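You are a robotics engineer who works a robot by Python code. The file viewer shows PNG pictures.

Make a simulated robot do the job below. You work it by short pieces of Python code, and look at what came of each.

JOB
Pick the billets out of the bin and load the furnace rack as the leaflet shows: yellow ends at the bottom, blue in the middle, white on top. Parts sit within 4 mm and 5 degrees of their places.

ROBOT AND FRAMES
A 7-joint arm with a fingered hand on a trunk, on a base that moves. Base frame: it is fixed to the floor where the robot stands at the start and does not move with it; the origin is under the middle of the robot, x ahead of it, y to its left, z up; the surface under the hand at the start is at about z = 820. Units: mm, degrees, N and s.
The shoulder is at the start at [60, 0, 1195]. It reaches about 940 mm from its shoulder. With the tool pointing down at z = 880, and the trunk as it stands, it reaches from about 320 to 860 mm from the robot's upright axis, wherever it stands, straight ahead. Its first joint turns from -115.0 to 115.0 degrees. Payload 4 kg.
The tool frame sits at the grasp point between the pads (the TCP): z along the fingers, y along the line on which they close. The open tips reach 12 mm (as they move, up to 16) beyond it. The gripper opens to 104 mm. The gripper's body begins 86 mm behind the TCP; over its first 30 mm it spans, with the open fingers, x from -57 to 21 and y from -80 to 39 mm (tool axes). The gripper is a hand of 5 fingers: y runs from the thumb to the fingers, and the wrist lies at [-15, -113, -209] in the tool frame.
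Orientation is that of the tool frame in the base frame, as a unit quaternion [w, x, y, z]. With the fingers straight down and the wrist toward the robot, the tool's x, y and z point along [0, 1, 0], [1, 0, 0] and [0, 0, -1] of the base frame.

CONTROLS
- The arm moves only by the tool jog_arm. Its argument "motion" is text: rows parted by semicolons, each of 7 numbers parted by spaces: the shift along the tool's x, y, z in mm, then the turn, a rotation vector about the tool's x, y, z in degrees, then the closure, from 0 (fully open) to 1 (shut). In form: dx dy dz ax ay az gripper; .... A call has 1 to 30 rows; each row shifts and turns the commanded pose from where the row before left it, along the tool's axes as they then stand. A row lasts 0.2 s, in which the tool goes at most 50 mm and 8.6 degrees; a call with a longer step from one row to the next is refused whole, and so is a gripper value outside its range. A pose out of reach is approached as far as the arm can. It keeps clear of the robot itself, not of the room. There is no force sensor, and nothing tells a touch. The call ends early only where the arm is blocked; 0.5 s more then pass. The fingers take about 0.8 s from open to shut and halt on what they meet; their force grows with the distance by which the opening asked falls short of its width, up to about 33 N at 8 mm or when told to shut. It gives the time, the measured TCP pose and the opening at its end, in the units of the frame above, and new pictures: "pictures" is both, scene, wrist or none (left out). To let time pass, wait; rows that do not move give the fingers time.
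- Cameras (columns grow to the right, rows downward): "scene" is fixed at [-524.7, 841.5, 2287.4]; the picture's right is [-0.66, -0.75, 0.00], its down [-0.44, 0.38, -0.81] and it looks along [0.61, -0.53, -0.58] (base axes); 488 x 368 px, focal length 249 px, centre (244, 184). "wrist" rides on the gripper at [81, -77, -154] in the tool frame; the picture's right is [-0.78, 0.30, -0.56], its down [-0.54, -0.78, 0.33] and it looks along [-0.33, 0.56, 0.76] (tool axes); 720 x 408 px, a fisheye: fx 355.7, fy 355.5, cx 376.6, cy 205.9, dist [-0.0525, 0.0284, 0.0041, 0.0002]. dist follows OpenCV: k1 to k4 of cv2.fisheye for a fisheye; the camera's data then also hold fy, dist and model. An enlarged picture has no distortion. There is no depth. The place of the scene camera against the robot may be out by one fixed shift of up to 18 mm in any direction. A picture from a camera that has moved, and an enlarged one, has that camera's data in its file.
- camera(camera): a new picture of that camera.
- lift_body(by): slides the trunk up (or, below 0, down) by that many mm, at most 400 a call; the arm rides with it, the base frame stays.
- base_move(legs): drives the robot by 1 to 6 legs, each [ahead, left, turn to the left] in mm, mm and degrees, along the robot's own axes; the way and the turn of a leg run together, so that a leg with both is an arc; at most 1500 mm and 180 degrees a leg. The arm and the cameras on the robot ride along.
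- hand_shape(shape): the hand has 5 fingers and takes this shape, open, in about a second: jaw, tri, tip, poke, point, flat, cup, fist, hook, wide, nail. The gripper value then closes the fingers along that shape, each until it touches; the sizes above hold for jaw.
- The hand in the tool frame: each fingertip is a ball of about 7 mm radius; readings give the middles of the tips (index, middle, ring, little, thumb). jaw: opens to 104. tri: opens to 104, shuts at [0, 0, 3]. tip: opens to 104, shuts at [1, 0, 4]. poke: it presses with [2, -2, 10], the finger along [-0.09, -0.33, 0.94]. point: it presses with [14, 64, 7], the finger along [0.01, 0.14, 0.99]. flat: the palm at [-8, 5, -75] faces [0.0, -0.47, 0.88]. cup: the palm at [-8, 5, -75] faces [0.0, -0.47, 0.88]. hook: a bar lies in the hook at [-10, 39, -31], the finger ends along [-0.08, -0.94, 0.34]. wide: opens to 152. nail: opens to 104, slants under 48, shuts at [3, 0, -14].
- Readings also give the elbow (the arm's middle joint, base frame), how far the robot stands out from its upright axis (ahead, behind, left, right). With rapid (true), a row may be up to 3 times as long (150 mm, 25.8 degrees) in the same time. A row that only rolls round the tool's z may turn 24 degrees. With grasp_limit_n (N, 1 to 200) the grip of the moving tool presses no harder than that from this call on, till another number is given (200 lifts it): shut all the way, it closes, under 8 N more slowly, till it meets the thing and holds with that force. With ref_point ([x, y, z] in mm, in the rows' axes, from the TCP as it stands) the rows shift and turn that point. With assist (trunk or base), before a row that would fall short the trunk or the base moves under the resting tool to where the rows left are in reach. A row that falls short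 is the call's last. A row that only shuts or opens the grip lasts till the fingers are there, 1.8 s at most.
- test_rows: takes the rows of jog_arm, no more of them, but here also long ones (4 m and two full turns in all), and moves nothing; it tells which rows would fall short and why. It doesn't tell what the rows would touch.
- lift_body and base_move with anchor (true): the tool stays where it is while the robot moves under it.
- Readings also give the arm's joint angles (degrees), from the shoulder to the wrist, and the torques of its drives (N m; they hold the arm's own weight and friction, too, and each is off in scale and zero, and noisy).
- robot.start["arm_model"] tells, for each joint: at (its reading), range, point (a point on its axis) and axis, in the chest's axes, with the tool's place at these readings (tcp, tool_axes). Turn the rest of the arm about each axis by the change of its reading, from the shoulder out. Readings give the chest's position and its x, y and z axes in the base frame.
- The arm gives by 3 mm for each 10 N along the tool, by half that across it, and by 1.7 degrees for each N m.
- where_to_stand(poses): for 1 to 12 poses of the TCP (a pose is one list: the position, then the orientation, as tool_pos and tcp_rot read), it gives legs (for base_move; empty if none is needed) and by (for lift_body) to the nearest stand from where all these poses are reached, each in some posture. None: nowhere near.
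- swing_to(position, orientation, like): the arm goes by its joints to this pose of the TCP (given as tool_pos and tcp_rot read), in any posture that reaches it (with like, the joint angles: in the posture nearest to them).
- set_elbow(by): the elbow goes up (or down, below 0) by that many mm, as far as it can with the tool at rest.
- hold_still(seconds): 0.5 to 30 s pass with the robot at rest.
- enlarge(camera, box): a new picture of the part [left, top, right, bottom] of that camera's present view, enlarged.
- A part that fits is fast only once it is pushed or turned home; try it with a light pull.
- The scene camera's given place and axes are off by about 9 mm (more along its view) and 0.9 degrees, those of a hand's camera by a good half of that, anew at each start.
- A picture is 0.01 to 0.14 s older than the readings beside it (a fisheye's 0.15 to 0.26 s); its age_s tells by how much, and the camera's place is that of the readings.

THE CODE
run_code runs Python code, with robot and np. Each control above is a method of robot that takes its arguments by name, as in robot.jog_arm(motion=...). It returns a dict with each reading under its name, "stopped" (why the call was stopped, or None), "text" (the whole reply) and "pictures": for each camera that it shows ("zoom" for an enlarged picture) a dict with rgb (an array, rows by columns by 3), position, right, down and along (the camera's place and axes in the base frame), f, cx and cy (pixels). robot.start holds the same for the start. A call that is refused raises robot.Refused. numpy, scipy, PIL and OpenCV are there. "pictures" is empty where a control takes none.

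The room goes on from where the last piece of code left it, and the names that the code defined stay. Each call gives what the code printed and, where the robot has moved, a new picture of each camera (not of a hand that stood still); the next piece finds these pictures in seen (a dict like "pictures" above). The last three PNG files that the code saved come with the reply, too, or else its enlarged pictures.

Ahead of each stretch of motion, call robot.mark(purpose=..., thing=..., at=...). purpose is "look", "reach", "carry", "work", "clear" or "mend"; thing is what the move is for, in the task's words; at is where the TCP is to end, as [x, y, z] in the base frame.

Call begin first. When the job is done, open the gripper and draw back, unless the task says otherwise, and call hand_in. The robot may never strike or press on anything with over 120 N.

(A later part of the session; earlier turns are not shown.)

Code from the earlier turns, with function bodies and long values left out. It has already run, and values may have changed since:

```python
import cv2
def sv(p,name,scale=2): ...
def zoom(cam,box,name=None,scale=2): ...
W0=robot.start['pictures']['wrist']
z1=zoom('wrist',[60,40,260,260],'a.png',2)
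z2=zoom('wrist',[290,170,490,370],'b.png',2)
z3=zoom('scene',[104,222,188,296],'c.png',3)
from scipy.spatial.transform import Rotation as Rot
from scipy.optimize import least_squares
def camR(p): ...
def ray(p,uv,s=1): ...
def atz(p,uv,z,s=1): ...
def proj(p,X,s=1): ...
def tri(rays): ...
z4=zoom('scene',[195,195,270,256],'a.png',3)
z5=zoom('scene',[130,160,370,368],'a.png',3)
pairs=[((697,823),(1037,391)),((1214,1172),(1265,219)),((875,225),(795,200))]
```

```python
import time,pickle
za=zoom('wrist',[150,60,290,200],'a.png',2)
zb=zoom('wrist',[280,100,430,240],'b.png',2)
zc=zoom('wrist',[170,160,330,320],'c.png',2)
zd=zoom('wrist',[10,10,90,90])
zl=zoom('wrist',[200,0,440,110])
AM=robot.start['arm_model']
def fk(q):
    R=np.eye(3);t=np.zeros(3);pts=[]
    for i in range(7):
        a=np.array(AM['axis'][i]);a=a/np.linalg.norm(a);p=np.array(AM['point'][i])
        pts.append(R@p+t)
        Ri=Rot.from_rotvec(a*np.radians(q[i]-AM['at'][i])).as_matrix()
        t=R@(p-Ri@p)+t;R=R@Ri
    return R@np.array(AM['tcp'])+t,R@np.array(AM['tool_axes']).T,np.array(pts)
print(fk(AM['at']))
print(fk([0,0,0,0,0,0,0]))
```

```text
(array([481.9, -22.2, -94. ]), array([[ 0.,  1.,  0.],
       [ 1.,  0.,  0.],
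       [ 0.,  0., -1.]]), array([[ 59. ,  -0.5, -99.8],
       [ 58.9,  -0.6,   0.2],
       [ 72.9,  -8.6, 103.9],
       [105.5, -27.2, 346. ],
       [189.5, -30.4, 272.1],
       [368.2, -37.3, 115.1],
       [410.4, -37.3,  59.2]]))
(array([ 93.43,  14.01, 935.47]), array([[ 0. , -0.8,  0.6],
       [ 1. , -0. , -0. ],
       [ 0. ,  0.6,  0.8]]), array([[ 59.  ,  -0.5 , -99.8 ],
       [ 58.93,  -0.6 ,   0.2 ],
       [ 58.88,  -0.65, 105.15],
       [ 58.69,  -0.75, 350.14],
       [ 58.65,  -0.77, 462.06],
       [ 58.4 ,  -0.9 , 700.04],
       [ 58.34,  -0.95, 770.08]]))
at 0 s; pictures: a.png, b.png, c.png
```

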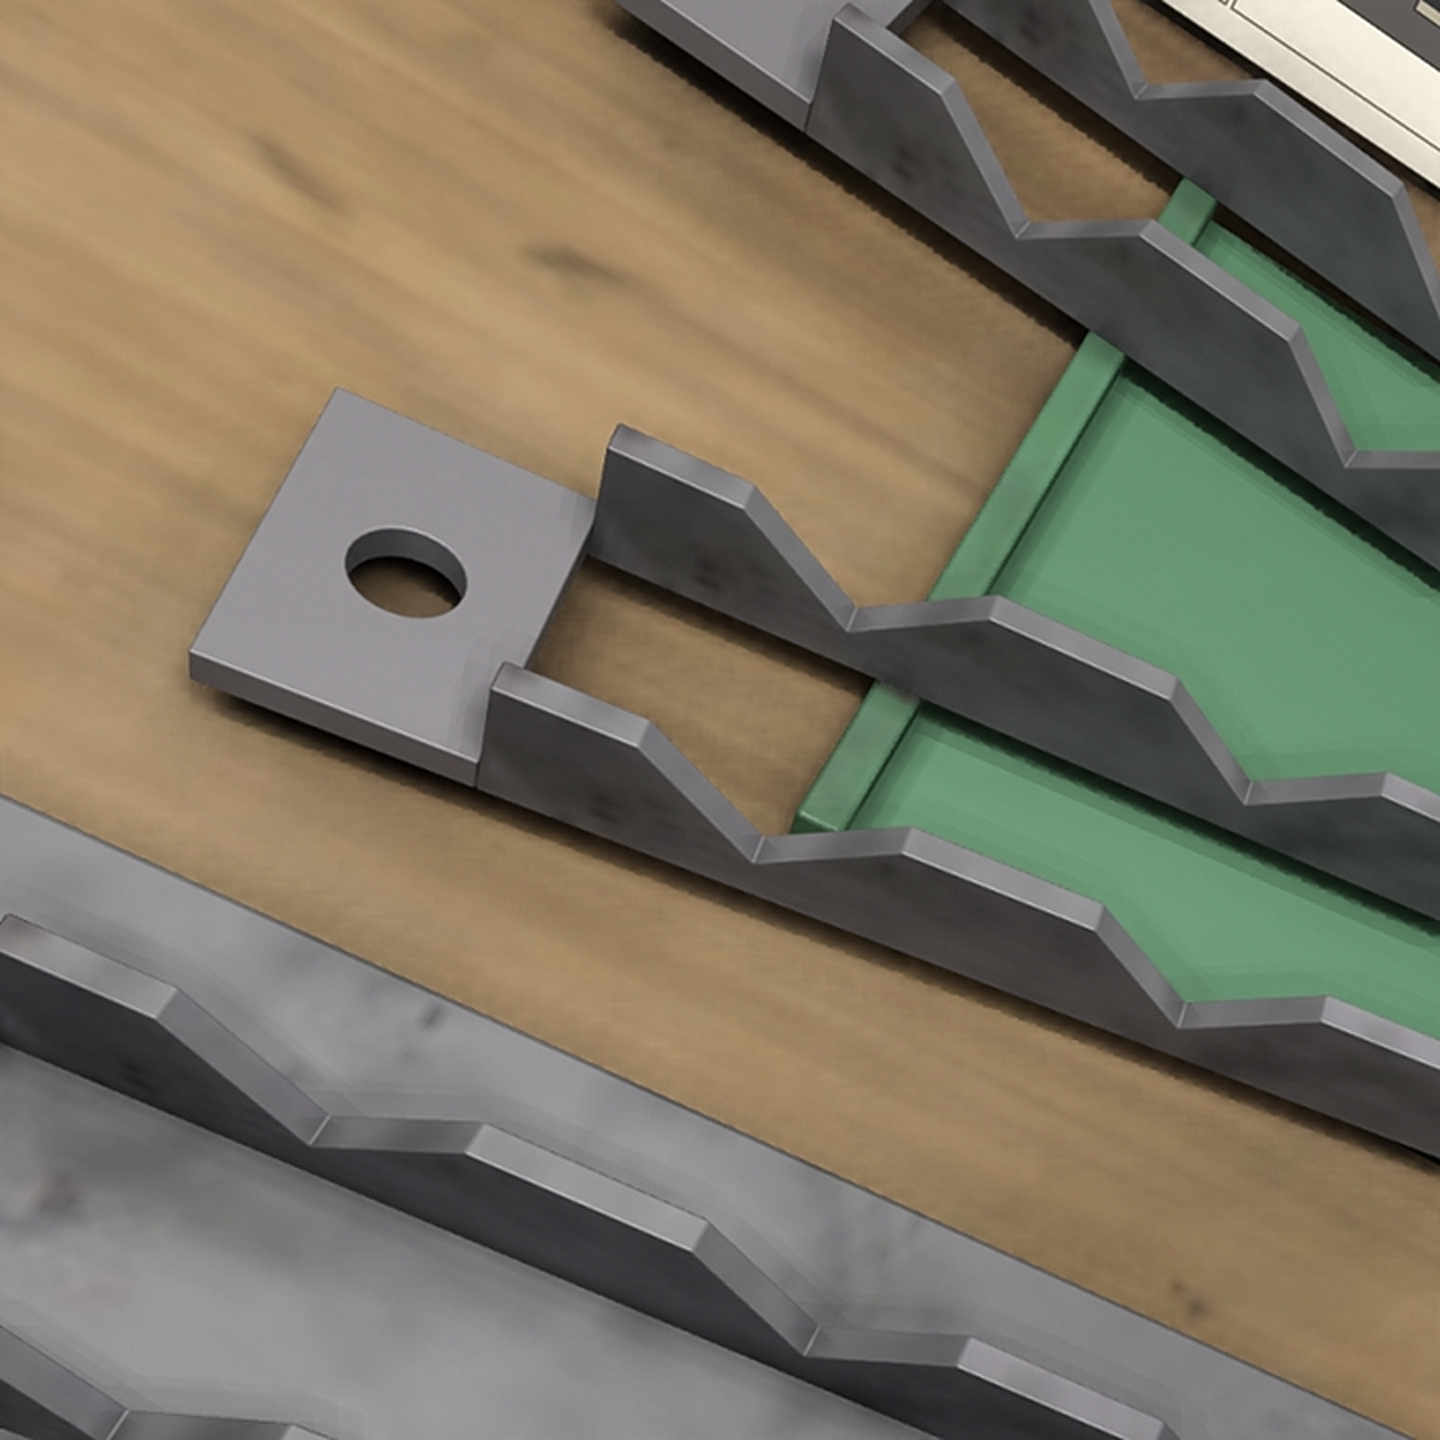

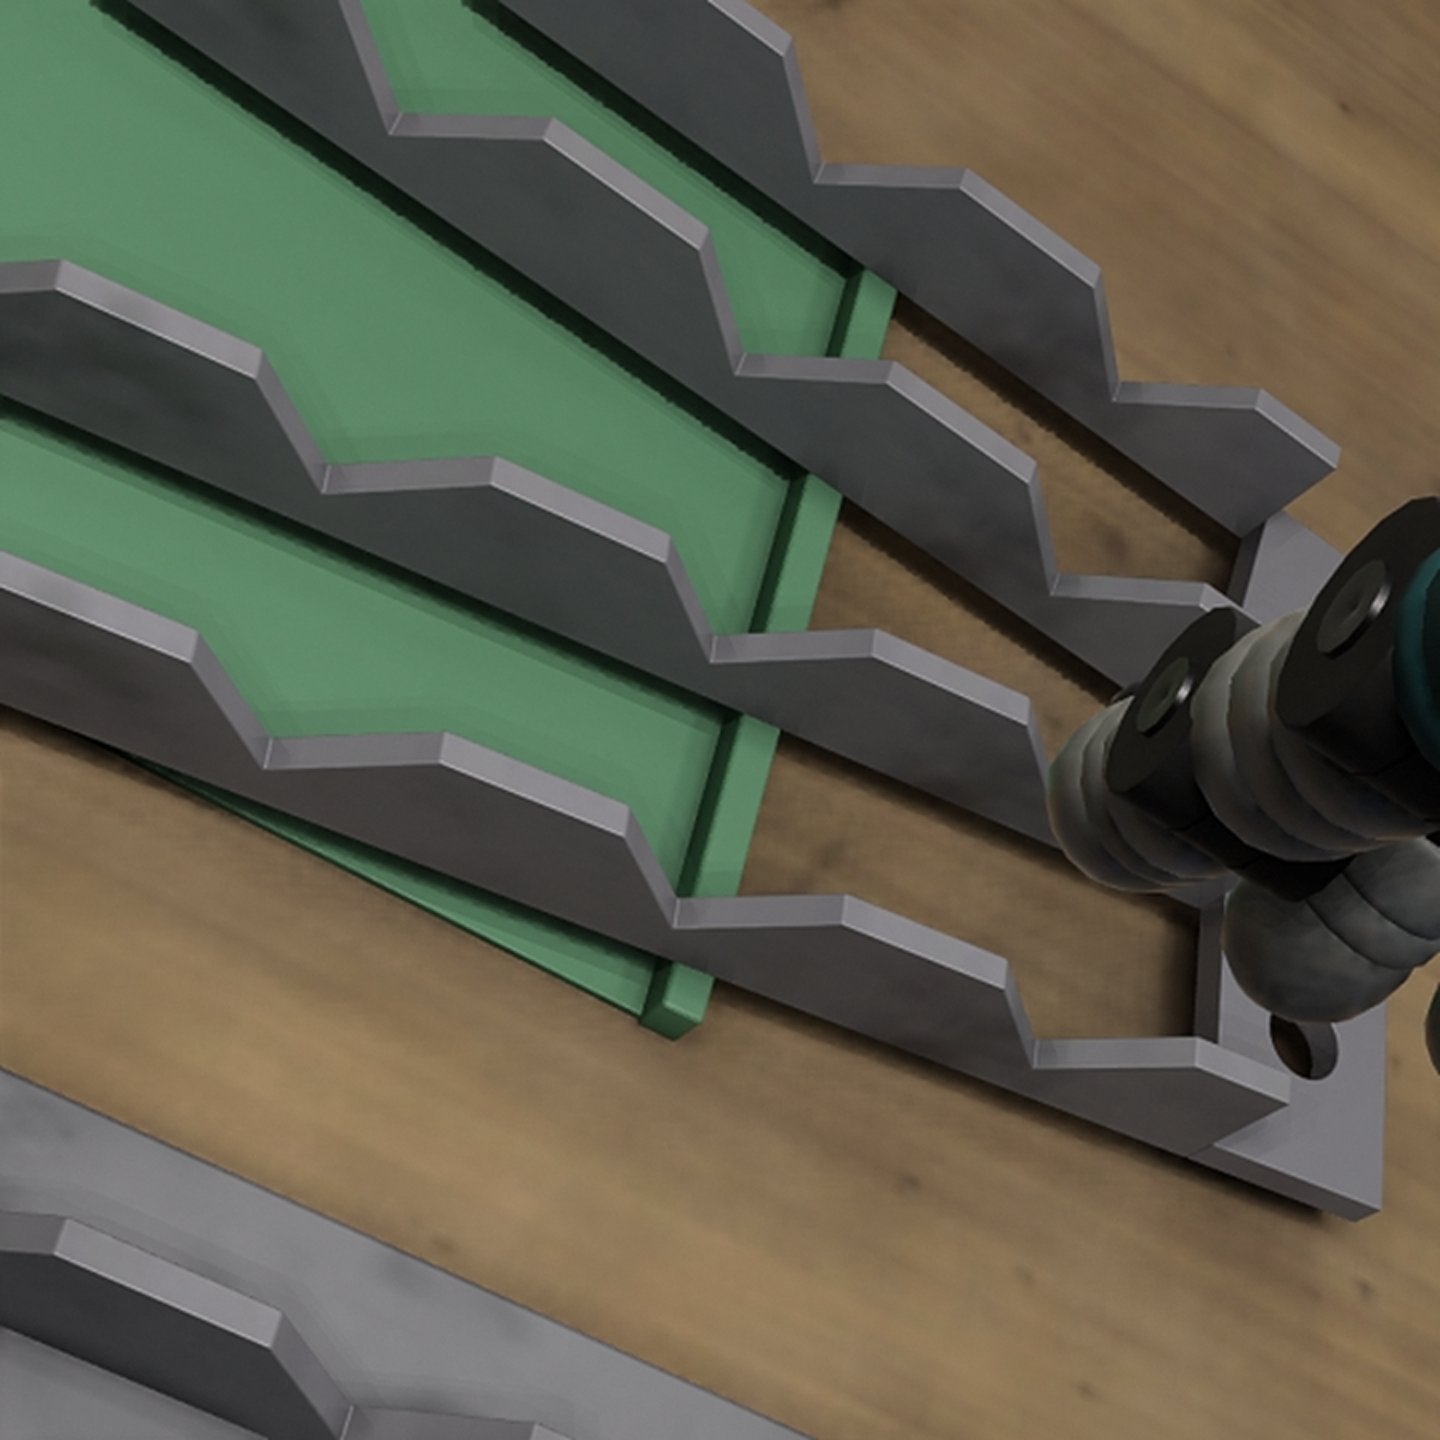

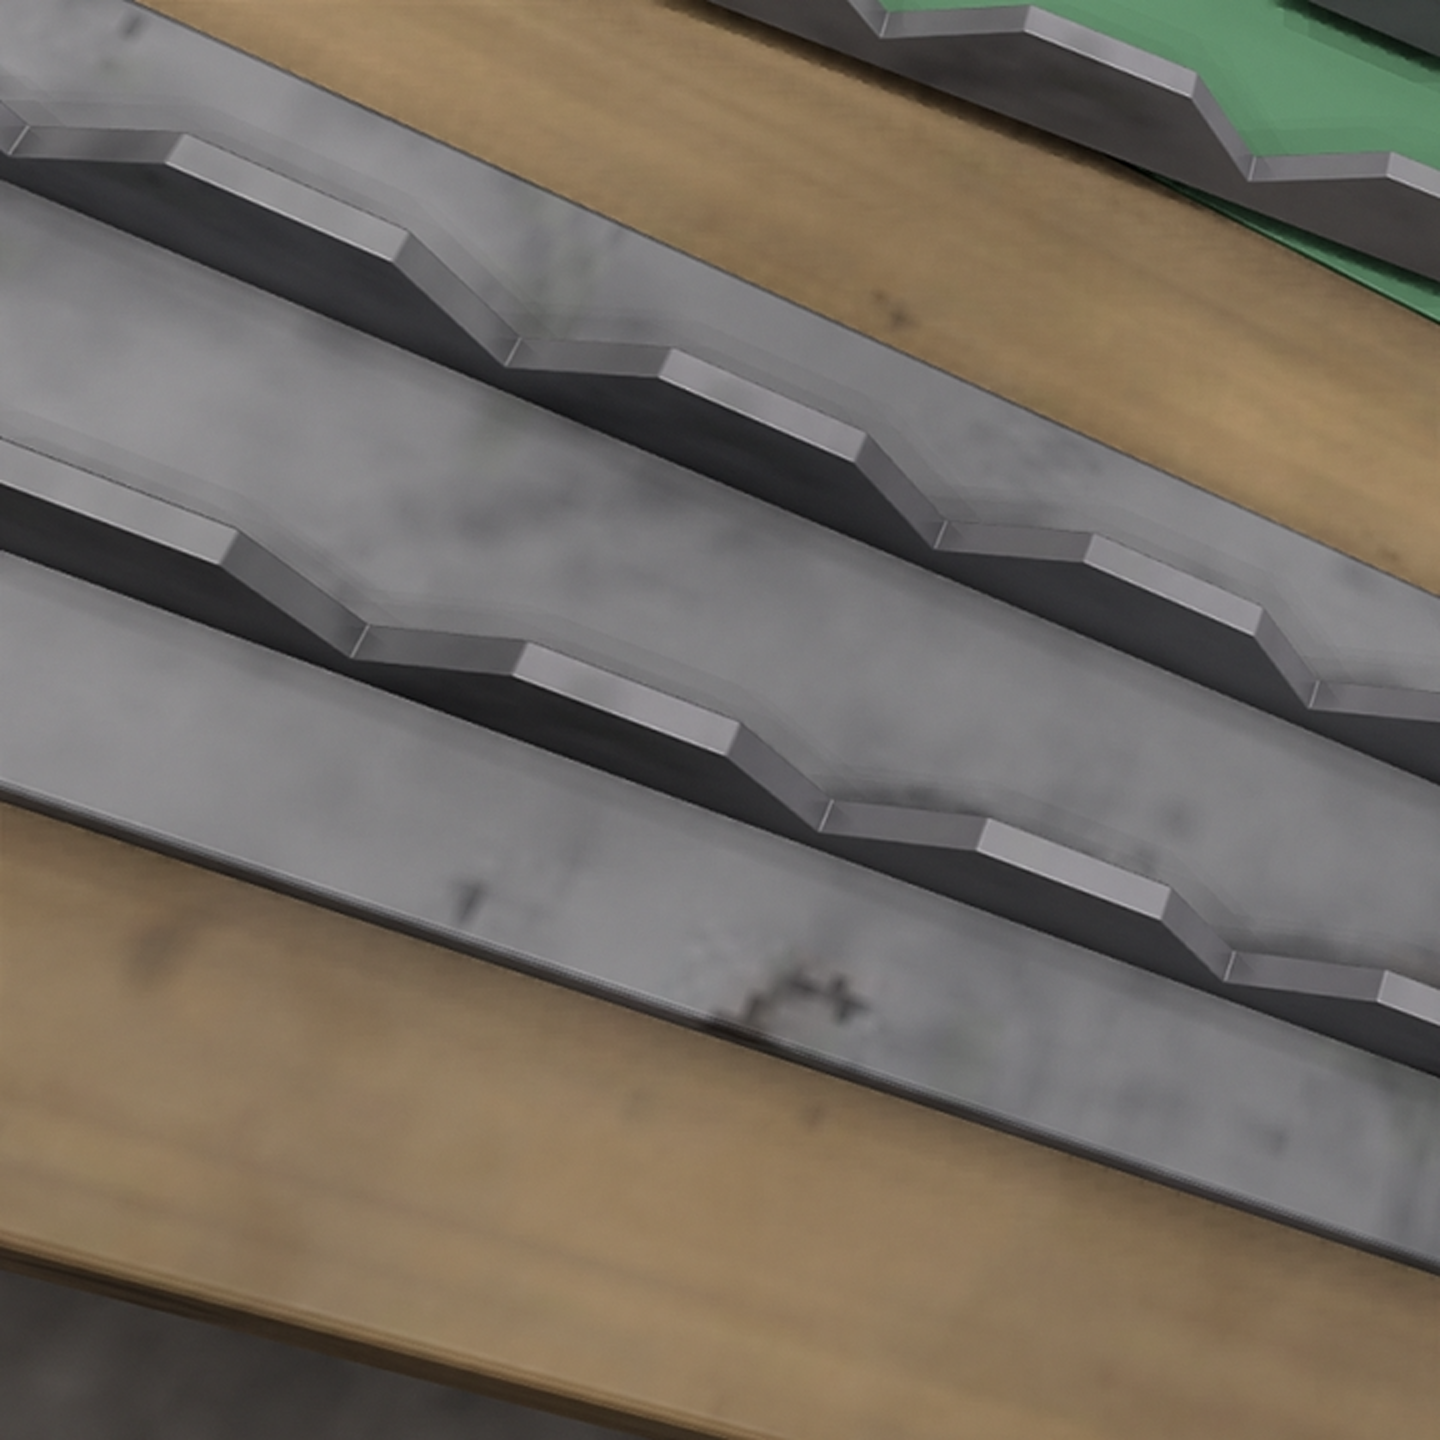

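```python
# rack model clicks: (view, notch idx, kind(-1 left top,0 bottom,1 right top), bidx(0 near outer,1 near inner,2 far inner,3 far outer), uv)
RC=[]
def add(L,v,lst):
    for n,k,b,u in lst: L.append((v,n,k,b,u))
add(RC,zc,[(1,0,0,(352,657)),(1,0,1,(367,626)),(1,-1,0,(222,563)),(1,-1,1,(239,529)),(1,1,0,(513,674)),(1,1,1,(528,642)),
(2,-1,0,(727,754)),(2,-1,1,(741,723)),(2,0,0,(821,831)),(2,0,1,(831,801)),(2,1,0,(977,851)),(2,1,1,(989,818)),
(3,-1,0,(1162,918)),(3,-1,1,(1170,889)),(3,0,0,(1226,980)),(3,0,1,(1234,952)),(3,1,0,(1379,1001)),(3,1,1,(1386,971)),
(0,0,2,(10,153)),(0,0,3,(27,126)),(0,1,2,(165,161)),(0,1,3,(184,133)),(1,-1,2,(393,261)),(1,-1,3,(409,232)),(1,0,2,(505,365)),(1,0,3,(520,338)),
(1,1,2,(658,376)),(1,1,3,(672,348)),(2,-1,2,(855,459)),(2,-1,3,(867,432)),(2,0,2,(935,548)),(2,0,3,(945,521)),(2,1,2,(1084,560)),(2,1,3,(1093,534)),
(3,-1,2,(1255,633)),(3,-1,3,(1262,607)),(3,0,2,(1311,707)),(3,0,3,(1317,681))])
add(RC,z1,[(0,0,0,(878,1089)),(0,0,1,(890,1071)),(0,1,0,(963,1097)),(0,1,1,(975,1078)),(0,-1,0,(785,1031)),(0,-1,1,(799,1013))])
add(RC,z2,[(4,0,0,(441,863)),(4,0,1,(446,839)),(4,1,0,(574,883)),(4,1,1,(577,857)),(4,-1,0,(405,817)),(4,-1,1,(410,791)),(4,0,2,(496,625)),(4,0,3,(501,603)),(4,1,2,(622,641)),(4,1,3,(625,618))])
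T1=[]
add(T1,za,[(0,-1,0,(637,746)),(0,-1,1,(653,720)),(0,0,0,(753,862)),(0,0,1,(765,838)),(0,1,0,(900,853)),(0,1,1,(912,827)),(1,-1,0,(1095,928)),(1,-1,1,(1104,904)),(1,0,0,(1178,1027)),(1,0,1,(1186,1003)),(1,1,0,(1320,1020)),(1,1,1,(1327,996)),
(0,-1,2,(743,508)),(0,-1,3,(755,485)),(0,0,2,(846,630)),(0,0,3,(856,607)),(0,1,2,(988,620)),(0,1,3,(998,596)),(1,-1,2,(1171,698)),(1,-1,3,(1178,676)),(1,0,2,(1245,803)),(1,0,3,(1251,781))])
add(T1,zb,[(2,-1,0,(190,660)),(2,-1,1,(198,631)),(2,0,0,(264,768)),(2,0,1,(271,739)),(2,1,0,(440,763)),(2,1,1,(445,733)),(3,-1,0,(625,835)),(3,-1,1,(629,806)),(3,0,0,(675,926)),(3,0,1,(678,898)),(3,1,0,(842,923)),(3,1,1,(844,896)),(4,-1,0,(1006,988)),(4,-1,1,(1007,960)),(4,0,0,(1036,1067)),(4,0,1,(1036,1041)),(4,1,0,(1197,1065)),(4,1,1,(1196,1038)),
(2,0,2,(323,492)),(2,0,3,(328,465)),(2,1,2,(491,484)),(2,1,3,(496,457)),(3,0,2,(712,661)),(3,0,3,(714,636)),(3,1,2,(873,655)),(3,1,3,(874,629))])
T2=[]
add(T2,za,[(0,-1,0,(943,96)),(0,-1,1,(954,79)),(0,0,0,(1017,237)),(0,0,1,(1026,221)),(0,1,0,(1139,234)),(0,1,1,(1149,219)),(1,-1,0,(1292,341)),(1,-1,1,(1300,325)),(1,0,0,(1348,466)),(1,0,1,(1355,451)),(0,0,2,(1139,97)),(0,1,2,(1253,94)),(0,1,3,(1262,80))])
add(T2,zb,[(2,0,0,(391,133)),(2,0,1,(400,113)),(2,1,0,(544,138)),(2,1,1,(553,118)),(3,-1,0,(700,249)),(3,-1,1,(708,229)),(3,0,0,(736,373)),(3,0,1,(743,353)),(3,1,0,(886,381)),(3,1,1,(893,361)),(4,-1,0,(1030,484)),(4,-1,1,(1035,463)),(4,0,0,(1053,594)),(4,0,1,(1058,574)),
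(3,0,2,(815,182)),(3,0,3,(821,164)),(3,1,2,(960,187)),(3,1,3,(966,169)),(4,0,2,(1114,400)),(4,0,3,(1118,382)),(4,1,2,(1256,407)),(4,1,3,(1261,389))])
def frame(x,y,z,yaw):
    R=Rot.from_euler('z',yaw,degrees=True).as_matrix(); return R,np.array([x,y,z])
def combpt(G,n,k,b):
    p,h,d,wi,wo=G
    return np.array([[-wo,-wi,wi,wo][b],(2-n)*p-k*h,d*abs(k)])
def res(x):
    G=x[:5]; out=[]; dR=Rot.from_rotvec([x[16],x[17],0],degrees=True).as_matrix()
    for L,P in ((RC,(x[5],x[6],836,x[7])),(T1,x[8:12]),(T2,x[12:16])):
        R,t=frame(*P)
        for v,n,k,b,u in L:
            X=R@combpt(G,n,k,b)+t
            X=dR@(X-v['position'])+v['position']
            out+=list(proj(v,X,2)[0]-u)
    return np.array(out)
s=least_squares(res,[72,19,19,23,29,564,9,8,710,5,850,14,840,30,850,3,0,0],loss='soft_l1')
print(s.x,np.sqrt(np.mean(s.fun**2)),np.abs(s.fun).max())
X0=s.x
```

```text
[ 72.58  20.2   19.93  23.64  28.91 566.96  10.95   7.83 717.57   6.09 836.27  14.92 841.73  34.61 836.68   3.17  -0.22   0.3 ] 0.9747063894040121 3.7052602844412377
at 0 s; pictures: none, as the robot has not moved
```

```python
dR0=Rot.from_rotvec([X0[16],X0[17],0],degrees=True).as_matrix()
def ray0(v,u,s=2):
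    o,d=ray(v,u,s); return o,dR0.T@d
def inframe(P,rayv,axis,val):
    R,t=frame(*P);o,d=rayv;o=R.T@(o-t);d=R.T@d
    return o+d*(val-o[axis])/d[axis]
PR=(X0[5],X0[6],836,X0[7]);PT1=X0[8:12];PT2=X0[12:16];wo=X0[4]
for nm,u in [('rail bot',(476,787)),('rail top',(493,690)),('plate top',(476,762)),('plate end top',(189,651)),('plate end bot',(190,680))]:
    print('T1',nm,inframe(PT1,ray0(za,u),0,-wo))
for nm,u in [('rail bot',(697,1031)),('rail top',(686,993)),('plate top',(694,1021)),('plate end top',(505,954)),('plate end bot',(508,964)),('rail bottom mid',(900,1105))]:
    print('R',nm,inframe(PR,ray0(z1,u),0,-wo))
print('rack rail bottom',inframe(PR,ray0(zc,(800,835)),0,-wo))
for z in (-4,-2): print('hole',z,inframe(PT1,ray0(za,(406,572)),2,z),inframe(PT1,ray0(za,(345,560)),2,z),inframe(PT1,ray0(za,(468,585)),2,z),inframe(PT1,ray0(zb,(1304,1041)),2,z))
print('rack hole',inframe(PR,ray0(z1,(678,903)),0,0),inframe(PR,ray0(z2,(697,823)),0,0),'top',inframe(PR,ray0(z1,(472,325)),0,0))
for z in (-12,-8): print('base corners',[inframe(PR,ray0(v,u),2,z) for v,u in [(z1,(368,1052)),(z1,(699,699)),(z2,(812,630))]])
print(tri([ray0(z1,(472,325)),(np.r_[frame(*PR)[0]@[0,206,0]+frame(*PR)[1]],np.array([0,0,1.]))]))
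sv(zd,'a.png',1)
```

```text
T1 rail bot [-28.91 186.45  -9.9 ]
T1 rail top [-28.91 186.05  19.29]
T1 plate top [-28.91 186.95  -2.56]
T1 plate end top [-28.91 226.69  -2.65]
T1 plate end bot [-28.91 226.63 -10.68]
R rail bot [-28.91 187.22  -7.87]
R rail top [-28.91 186.26  19.07]
R plate top [-28.91 186.98  -0.49]
R plate end top [-28.91 226.39  -2.78]
R plate end bot [-28.91 227.24  -9.88]
R rail bottom mid [-28.91 140.    -7.3 ]
rack rail bottom [-28.91   1.6   -6.29]
hole -4 [  1.33 207.12  -4.  ] [ -1.09 215.07  -4.  ] [  3.69 198.8   -4.  ] [   0.63 -208.14   -4.  ]
hole -2 [ -0.04 206.76  -2.  ] [ -2.44 214.66  -2.  ] [  2.31 198.48  -2.  ] [  -0.73 -206.54   -2.  ]
rack hole [  0.   206.94  -4.36] [   0.   -206.38   -1.68] top [  0.   207.37 191.88]
base corners [array([-59.09, 236.59, -12.  ]), array([ 60.5 , 236.45, -12.  ]), array([  60.45, -236.86,  -12.  ])]
base corners [array([-59.96, 235.02,  -8.  ]), array([ 58.52, 234.88,  -8.  ]), array([  58.47, -234.02,   -8.  ])]
(array([ 538.49,  215.35, 1028.89]), [0.5, 0.5])
at 0 s; pictures: a.png
```

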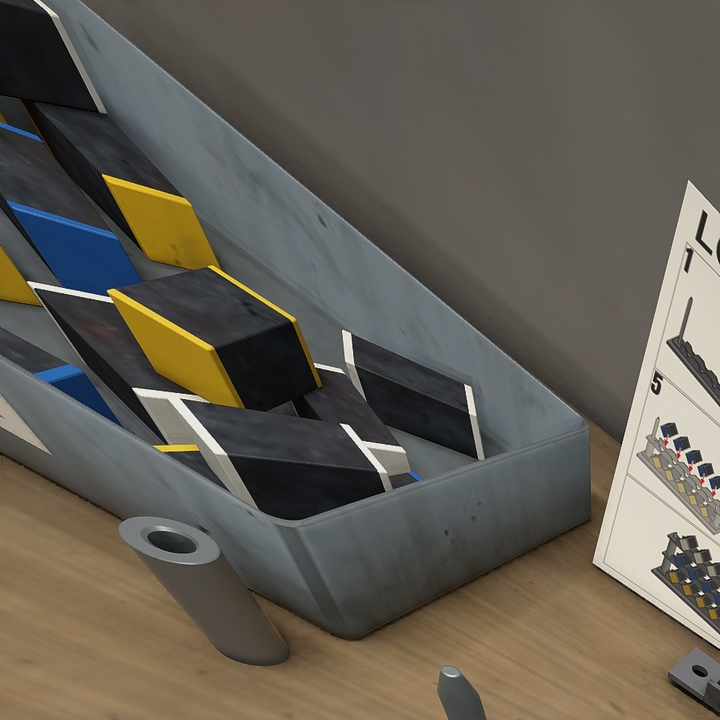

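```python
def W(P,loc): R,t=frame(*P); return R@np.array(loc,float)+t
SP=[(W(PR,(0,206.7,192)),z4,(348,590)),(W(PR,(0,206.7,-2)),z4,(388,921)),(W(PR,(0,-206.7,-2)),z4,(1037,391)),
(W(PT1,(0,206.7,-2)),z4,(236,736)),(W(PT1,(0,-206.7,-2)),z4,(795,200)),(W(PT2,(0,-206.7,-2)),z4,(655,137)),(W(PT2,(0,206.7,-2)),z3,(1387,64)),
(W(PR,(59.5,235.7,-10)),z4,(241,906)),(W(PR,(-59.5,235.7,-10)),z4,(443,1057)),(W(PR,(-59.5,-235.7,-10)),z4,(1177,427))]
RP=[(ray0(zd,(170,540),1),z3,(1281,455)),(ray0(zd,(108,290),1),z3,(875,447)),(ray0(zd,(213,265),1),z3,(773,372)),(ray0(zd,(215,348),1),z3,(946,385)),(ray0(zd,(296,319),1),z3,(838,319)),(ray0(zd,(27,282),1),z3,(762,509)),(ray0(z2,(1214,1172)),z4,(1265,219))]
def scam(v,x):
    dR=Rot.from_rotvec(x[3:6],degrees=True).as_matrix(); w=dict(v)
    w['position']=np.array(v['position'])+x[:3]
    for k in('right','down','along'): w[k]=dR@np.array(v[k])
    return w
def res(x):
    out=[]
    for X,v,u in SP: out+=list((proj(scam(v,x),X,3)[0]-u)/2)
    for r,v,u in RP: out.append(tri2(r,ray(scam(v,x),u,3)))
    return np.r_[out,x[:3]/15,x[3:]/0.9]
def tri2(a,b):
    n=np.cross(a[1],b[1]);return (a[0]-b[0])@n/np.linalg.norm(n)
s=least_squares(res,np.zeros(6),loss='soft_l1');SX=s.x;print(s.x,s.fun)
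for r,v,u in RP: print(tri([r,ray(scam(v,SX),u,3)]))
z3c=scam(z3,SX)
print('rim',[atz(z3c,q,895,3) for q in [(108,515),(930,35),(1268,352),(410,945)]])
print('floor',atz(z3c,(955,150),823,3),atz(z3c,(190,625),823,3),atz(z3c,(470,1052),820,3))
print('sleeves',[atz(z3c,q,893,3) for q in [(1281,455),(1092,870),(983,1010)]])
```

```text
[-6.12 -3.25  1.39  0.68 -0.02 -0.12] [ 0.21 -0.22  0.78  1.22  0.35 -1.9   0.13  0.55  0.16  0.33  0.13  0.38 -0.46 -0.24 -0.29 -0.71 -0.84  0.02 -0.2  -1.27  0.15  1.26 -1.05 -0.63 -0.94 28.89
 -2.21 -0.41 -0.22  0.09  0.76 -0.02 -0.14]
(array([590.49, 433.72, 893.89]), [0.1, 0.1])
(array([714.14, 574.13, 900.32]), [0.6, 0.6])
(array([787.48, 590.98, 902.13]), [0.5, 0.5])
(array([725.56, 533.28, 901.94]), [0.3, 0.3])
(array([797.86, 553.79, 901.44]), [0.5, 0.5])
(array([717.79, 625.35, 877.35]), [14.4, 14.4])
(array([ 559.31, -303.3 ,  895.39]), [1.1, 1.1])
rim [array([918.18, 853.28, 895.  ]), array([951.12, 433.24, 895.  ]), array([647.23, 407.79, 895.  ]), array([609.56, 828.35, 895.  ])]
floor [939.51 440.86 823.  ] [901.62 845.12 823.  ] [604.42 826.91 820.  ]
sleeves [array([591.3 , 433.47, 893.  ]), array([455.42, 601.71, 893.  ]), array([427.68, 664.86, 893.  ])]
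at 0 s; pictures: none, as the robot has not moved
```

```python
C={'Y1':(902,[(773,372),(838,319),(946,385),(875,447)]),'Y2':(862,[(487,660),(672,599),(677,652),(493,724)]),'Y3':(862,[(497,447),(503,500)]),'Y4':(862,[(307,738),(405,703),(282,617)]),
'Y5':(862,[(1018,462),(1178,392)]),'B1':(862,[(450,550),(632,510),(628,570),(445,615)]),'B2':(862,[(355,790),(440,737),(515,848),(425,903)]),'B3':(862,[(565,745),(752,688),(568,812)]),
'B4':(862,[(785,675),(925,555),(950,572)]),'B5':(862,[(1012,312),(1085,272),(1158,362)]),'W1':(902,[(230,490),(317,442),(378,540),(290,590)]),'W2':(862,[(768,215),(843,220),(785,340),(703,333)]),
'W3':(862,[(968,312),(975,365)]),'W4':(902,[(1042,297),(1123,278),(1140,398),(1053,418)]),'W5':(862,[(762,509),(940,468),(770,565)])}
for k,(z,us) in C.items():
    P=np.array([atz(z3c,u,z,3) for u in us]);print(k,P[:,:2].round().tolist(),np.linalg.norm(np.diff(P,axis=0),axis=1).round(1))
# top view rectification
def topview(v,z,xr,yr,mm=0.5,s=1):
    xs=np.arange(xr[1],xr[0],-mm);ys=np.arange(yr[1],yr[0],-mm)
    X,Y=np.meshgrid(xs,ys,indexing='ij');P=np.c_[X.ravel(),Y.ravel(),np.full(X.size,z)]
    uv=(proj(v,P)-0.5).reshape(X.shape+(2,)).astype(np.float32)
    return cv2.remap(v['rgb'],uv[...,0],uv[...,1],cv2.INTER_CUBIC)
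sv(topview(z3c,862,(560,1000),(380,900)),'a.png',1)
```

```text
Y1 [[787.0, 591.0], [797.0, 554.0], [725.0, 533.0], [713.0, 574.0]] [38.3 74.5 42.7]
Y2 [[755.0, 751.0], [731.0, 675.0], [701.0, 685.0], [720.0, 761.0]] [79.7 30.7 78.8]
Y3 [[870.0, 702.0], [837.0, 711.0]] [33.9]
Y4 [[768.0, 826.0], [757.0, 787.0], [840.0, 812.0]] [40.6 87.1]
Y5 [[696.0, 520.0], [682.0, 443.0]] [78.5]
B1 [[826.0, 741.0], [791.0, 668.0], [760.0, 683.0], [791.0, 756.0]] [80.2 35.  79.2]
B2 [[727.0, 819.0], [729.0, 781.0], [652.0, 777.0], [652.0, 816.0]] [37.8 76.6 38.7]
B3 [[688.0, 741.0], [661.0, 667.0], [654.0, 753.0]] [79.  86.6]
B4 [[657.0, 653.0], [676.0, 577.0], [659.0, 572.0]] [78.5 17. ]
B5 [[782.0, 479.0], [781.0, 440.0], [705.0, 441.0]] [39.3 75.5]
W1 [[888.0, 807.0], [889.0, 767.0], [815.0, 766.0], [814.0, 805.0]] [39.6 74.5 39.3]
W2 [[923.0, 543.0], [894.0, 516.0], [840.0, 571.0], [871.0, 599.0]] [39.4 77.4 42.1]
W3 [[796.0, 496.0], [763.0, 508.0]] [35.3]
W4 [[744.0, 474.0], [728.0, 439.0], [657.0, 469.0], [674.0, 505.0]] [38.2 77.  39.7]
W5 [[751.0, 622.0], [717.0, 549.0], [718.0, 633.0]] [80.6 83.8]
at 0 s; pictures: a.png
```

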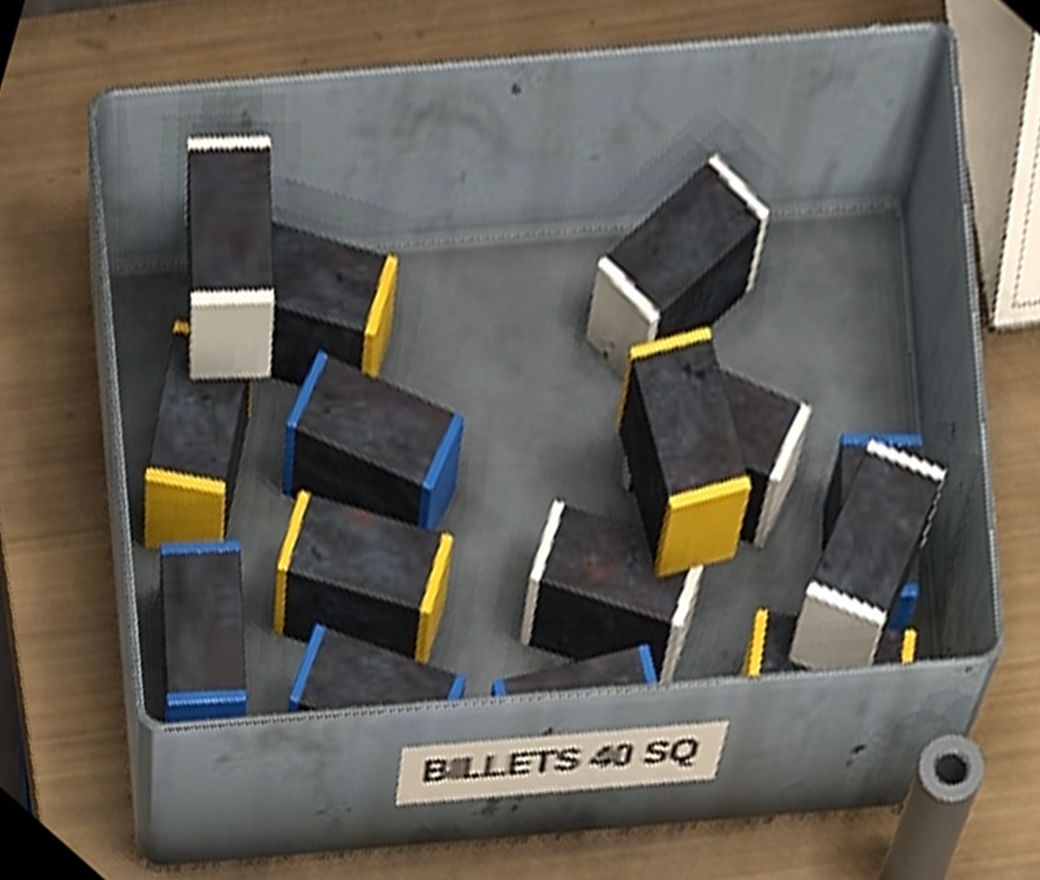

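```python
R0=np.array([[0,1,0],[1,0,0],[0,0,-1.]]).T
def RT(yaw,lean=0,pitch=0):
    # lean>0: hand body leans toward tool +x (left at yaw 0); pitch>0: fingers point outward along tool +y
    return Rot.from_euler('z',yaw,degrees=True).as_matrix()@R0@Rot.from_euler('y',-lean,degrees=True).as_matrix()@Rot.from_euler('x',-pitch,degrees=True).as_matrix()
def quat(R):
    q=Rot.from_matrix(R).as_quat(); return [float(q[3]),float(q[0]),float(q[1]),float(q[2])]
def Rq(q): return Rot.from_quat([q[1],q[2],q[3],q[0]]).as_matrix()
print(RT(0,30)[:,2],RT(0,0,30)[:,2])
B={'Y1':(755.5,563,882,14),'Y2':(724,718,842,73),'Y3':(862,743,842,73),'Y4':(799,797,842,-13),'Y5':(670,485,842,80),'B1':(790,712,842,66),'B2':(690,798,842,2),'B3':(655,711,842,70),'B4':(647,610,842,104),'B5':(743,460,842,0),'W1':(851,786,882,0),'W2':(882,557,842,-46),'W3':(790,538,842,70),'W4':(701,472,882,-23),'W5':(716,593,842,67)}
poses={k:(np.array(v[:3]),RT(v[3])) for k,v in B.items()}
for n in (0,4):
    for z in (28,190):
        for ln in (-45,45): poses[f'R{n}_{z}_{ln}']=(W(PR,(0,(2-n)*72.5,z)),RT(8,ln))
poses['S1']=(np.array([559,-303,875]),RT(-30,45));poses['S1b']=(np.array([559,-303,875]),RT(-60,0));poses['S2']=(np.array([591,433,875]),RT(8,-40));poses['S4']=(np.array([428,665,875]),RT(8,-40))
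poses['T2']=(W(PT2,(0,0,0)),RT(3))
for st in [(150,380),(170,420),(200,400),(220,430)]:
    sh=np.array([st[0]+60,st[1],1195])
    print(st,{k:int(np.linalg.norm(p+R@[-15,-113,-209]-sh)) for k,(p,R) in poses.items()})
```

```text
[ 0.   -0.5  -0.87] [ 0.5   0.   -0.87]
(150, 380) {'Y1': 473, 'Y2': 562, 'Y3': 696, 'Y4': 655, 'Y5': 477, 'B1': 608, 'B2': 561, 'B3': 495, 'B4': 515, 'B5': 448, 'W1': 665, 'W2': 649, 'W3': 575, 'W4': 413, 'W5': 507, 'R0_28_-45': 507, 'R0_28_45': 288, 'R0_190_-45': 469, 'R0_190_45': 231, 'R4_28_-45': 767, 'R4_28_45': 494, 'R4_190_-45': 743, 'R4_190_45': 463, 'S1': 621, 'S1b': 664, 'S2': 352, 'S4': 245, 'T2': 653}
(170, 420) {'Y1': 443, 'Y2': 530, 'Y3': 664, 'Y4': 615, 'Y5': 460, 'B1': 576, 'B2': 520, 'B3': 461, 'B4': 488, 'B5': 425, 'W1': 626, 'W2': 616, 'W3': 554, 'W4': 384, 'W5': 482, 'R0_28_-45': 530, 'R0_28_45': 292, 'R0_190_-45': 494, 'R0_190_45': 236, 'R4_28_-45': 796, 'R4_28_45': 517, 'R4_190_-45': 773, 'R4_190_45': 488, 'S1': 644, 'S1b': 692, 'S2': 350, 'S4': 217, 'T2': 661}
(200, 400) {'Y1': 420, 'Y2': 511, 'Y3': 643, 'Y4': 606, 'Y5': 430, 'B1': 556, 'B2': 515, 'B3': 444, 'B4': 464, 'B5': 399, 'W1': 613, 'W2': 597, 'W3': 526, 'W4': 361, 'W5': 456, 'R0_28_-45': 501, 'R0_28_45': 264, 'R0_190_-45': 463, 'R0_190_45': 200, 'R4_28_-45': 768, 'R4_28_45': 488, 'R4_190_-45': 744, 'R4_190_45': 456, 'S1': 614, 'S1b': 663, 'S2': 319, 'S4': 213, 'T2': 626}
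(220, 430) {'Y1': 394, 'Y2': 482, 'Y3': 615, 'Y4': 572, 'Y5': 415, 'B1': 528, 'B2': 480, 'B3': 415, 'B4': 439, 'B5': 378, 'W1': 580, 'W2': 568, 'W3': 506, 'W4': 335, 'W5': 433, 'R0_28_-45': 519, 'R0_28_45': 269, 'R0_190_-45': 482, 'R0_190_45': 206, 'R4_28_-45': 790, 'R4_28_45': 506, 'R4_190_-45': 767, 'R4_190_45': 476, 'S1': 632, 'S1b': 684, 'S2': 318, 'S4': 193, 'T2': 630}
at 0 s; pictures: none, as the robot has not moved
```

```python
z5c=scam(z5,SX)
print('leg foot',atz(z5c,(335,1095),0,3),'table corner',atz(z5c,(170,892),820,3))
robot.mark(purpose='reach',thing='yellow billet in the bin',at=[755,563,882])
r=robot.base_move(legs=[[175,375,0]])
print(r['text'])
r=robot.hand_shape(shape='tri')
print(r['text'])
```

```text
leg foot [383.22 777.56   0.  ] table corner [334.4  840.83 820.  ]
time_s: 2.9
tool_pos: [657.6, 352.3, 1100.7]
tcp_rot: [0.0, 0.706, 0.708, 0.0]
width: 103.4
shape: jaw
fingertips: [[5.7, 58.7, 3.5], [-11.4, 59.3, 4.1], [-28.1, 58.9, 0.3], [-43.7, 57.2, -19.4], [0.2, -59.7, 1.5]]
joint angles: [29.2, 8.9, 24.1, 123.3, 1.5, 11.8, -7.9]
joint torques: [0.04, -8.6, 0.33, -6.97, 0.05, -0.77, 0.02]
elbow: [277.5, 347.8, 1540.4]
trunk travel left (down, up): [-775.0, 215.0]
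robot x, y, heading: [174.4, 369.6, 0.1]
stands out: [560.0, 276.0, 276.0, 276.0]
chest position: [173.8, 373.1, 1194.9]
chest axes: [[1.0, 0.0025, -0.001], [-0.0025, 1.0, -0.0006], [0.001, 0.0006, 1.0]]
time_s: 3.8
tool_pos: [657.6, 352.3, 1100.8]
tcp_rot: [0.0, 0.706, 0.708, 0.0]
width: 102.0
shape: tri
fingertips: [[7.7, 59.0, 2.7], [-9.3, 59.4, 4.0], [-24.6, -6.9, -49.7], [-36.7, -8.9, -55.3], [0.2, -59.7, 1.5]]
joint angles: [29.2, 8.8, 24.1, 123.4, 1.5, 11.8, -7.9]
joint torques: [-0.05, -8.68, 0.33, -7.01, 0.03, -0.76, -0.01]
elbow: [280.5, 347.1, 1541.8]
trunk travel left (down, up): [-775.0, 215.0]
robot x, y, heading: [174.5, 369.8, 0.1]
stands out: [560.0, 276.0, 276.0, 276.0]
chest position: [173.8, 373.2, 1194.9]
chest axes: [[1.0, 0.0025, -0.0009], [-0.0025, 1.0, -0.0005], [0.0009, 0.0005, 1.0]]
at 4 s; pictures: scene, wrist
```

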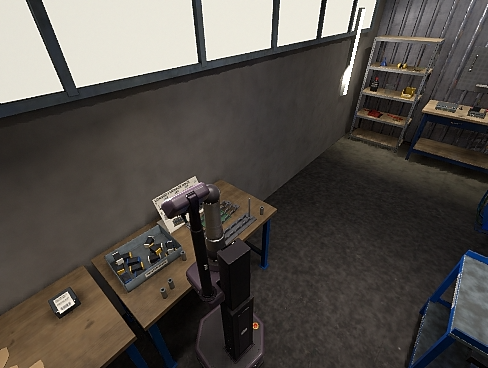

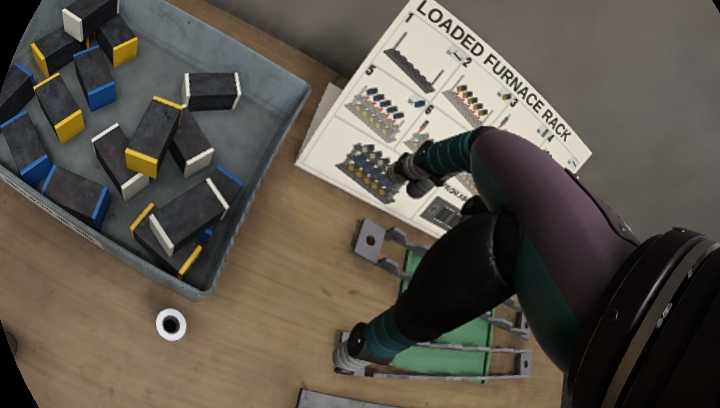

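```python
ST0=robot.start
def tag(p,st):
    p['tp']=np.array(st['tool_pos'],float);p['tR']=Rq(st['tcp_rot']);return p
for v in (W0,z1,z2,za,zb,zc,zd,zl): tag(v,ST0)
last=r
def wz(box,name=None,scale=2):
    return tag(zoom('wrist',box,name,scale),last)
V1=tag(seen['wrist'],last)
v1a=wz([95,70,265,290],'a.png');v1b=wz([30,20,150,190],'b.png');v1c=wz([290,195,545,408],'c.png');v1l=wz([300,10,480,200]);v1s=wz([140,290,205,355])
for v in (W0,V1): print(v['tR'].T@(v['position']-v['tp']),(v['tR'].T@camR(v)).round(4).tolist())
```

```text
[  78.83  -76.91 -153.38] [[-0.7756, -0.5339, -0.3368], [0.2941, -0.7777, 0.5556], [-0.5585, 0.3318, 0.7602]]
[  80.82  -77.57 -152.1 ] [[-0.7761, -0.5341, -0.3352], [0.2955, -0.7777, 0.5549], [-0.557, 0.3316, 0.7614]]
at 4 s; pictures: a.png, b.png, c.png
```

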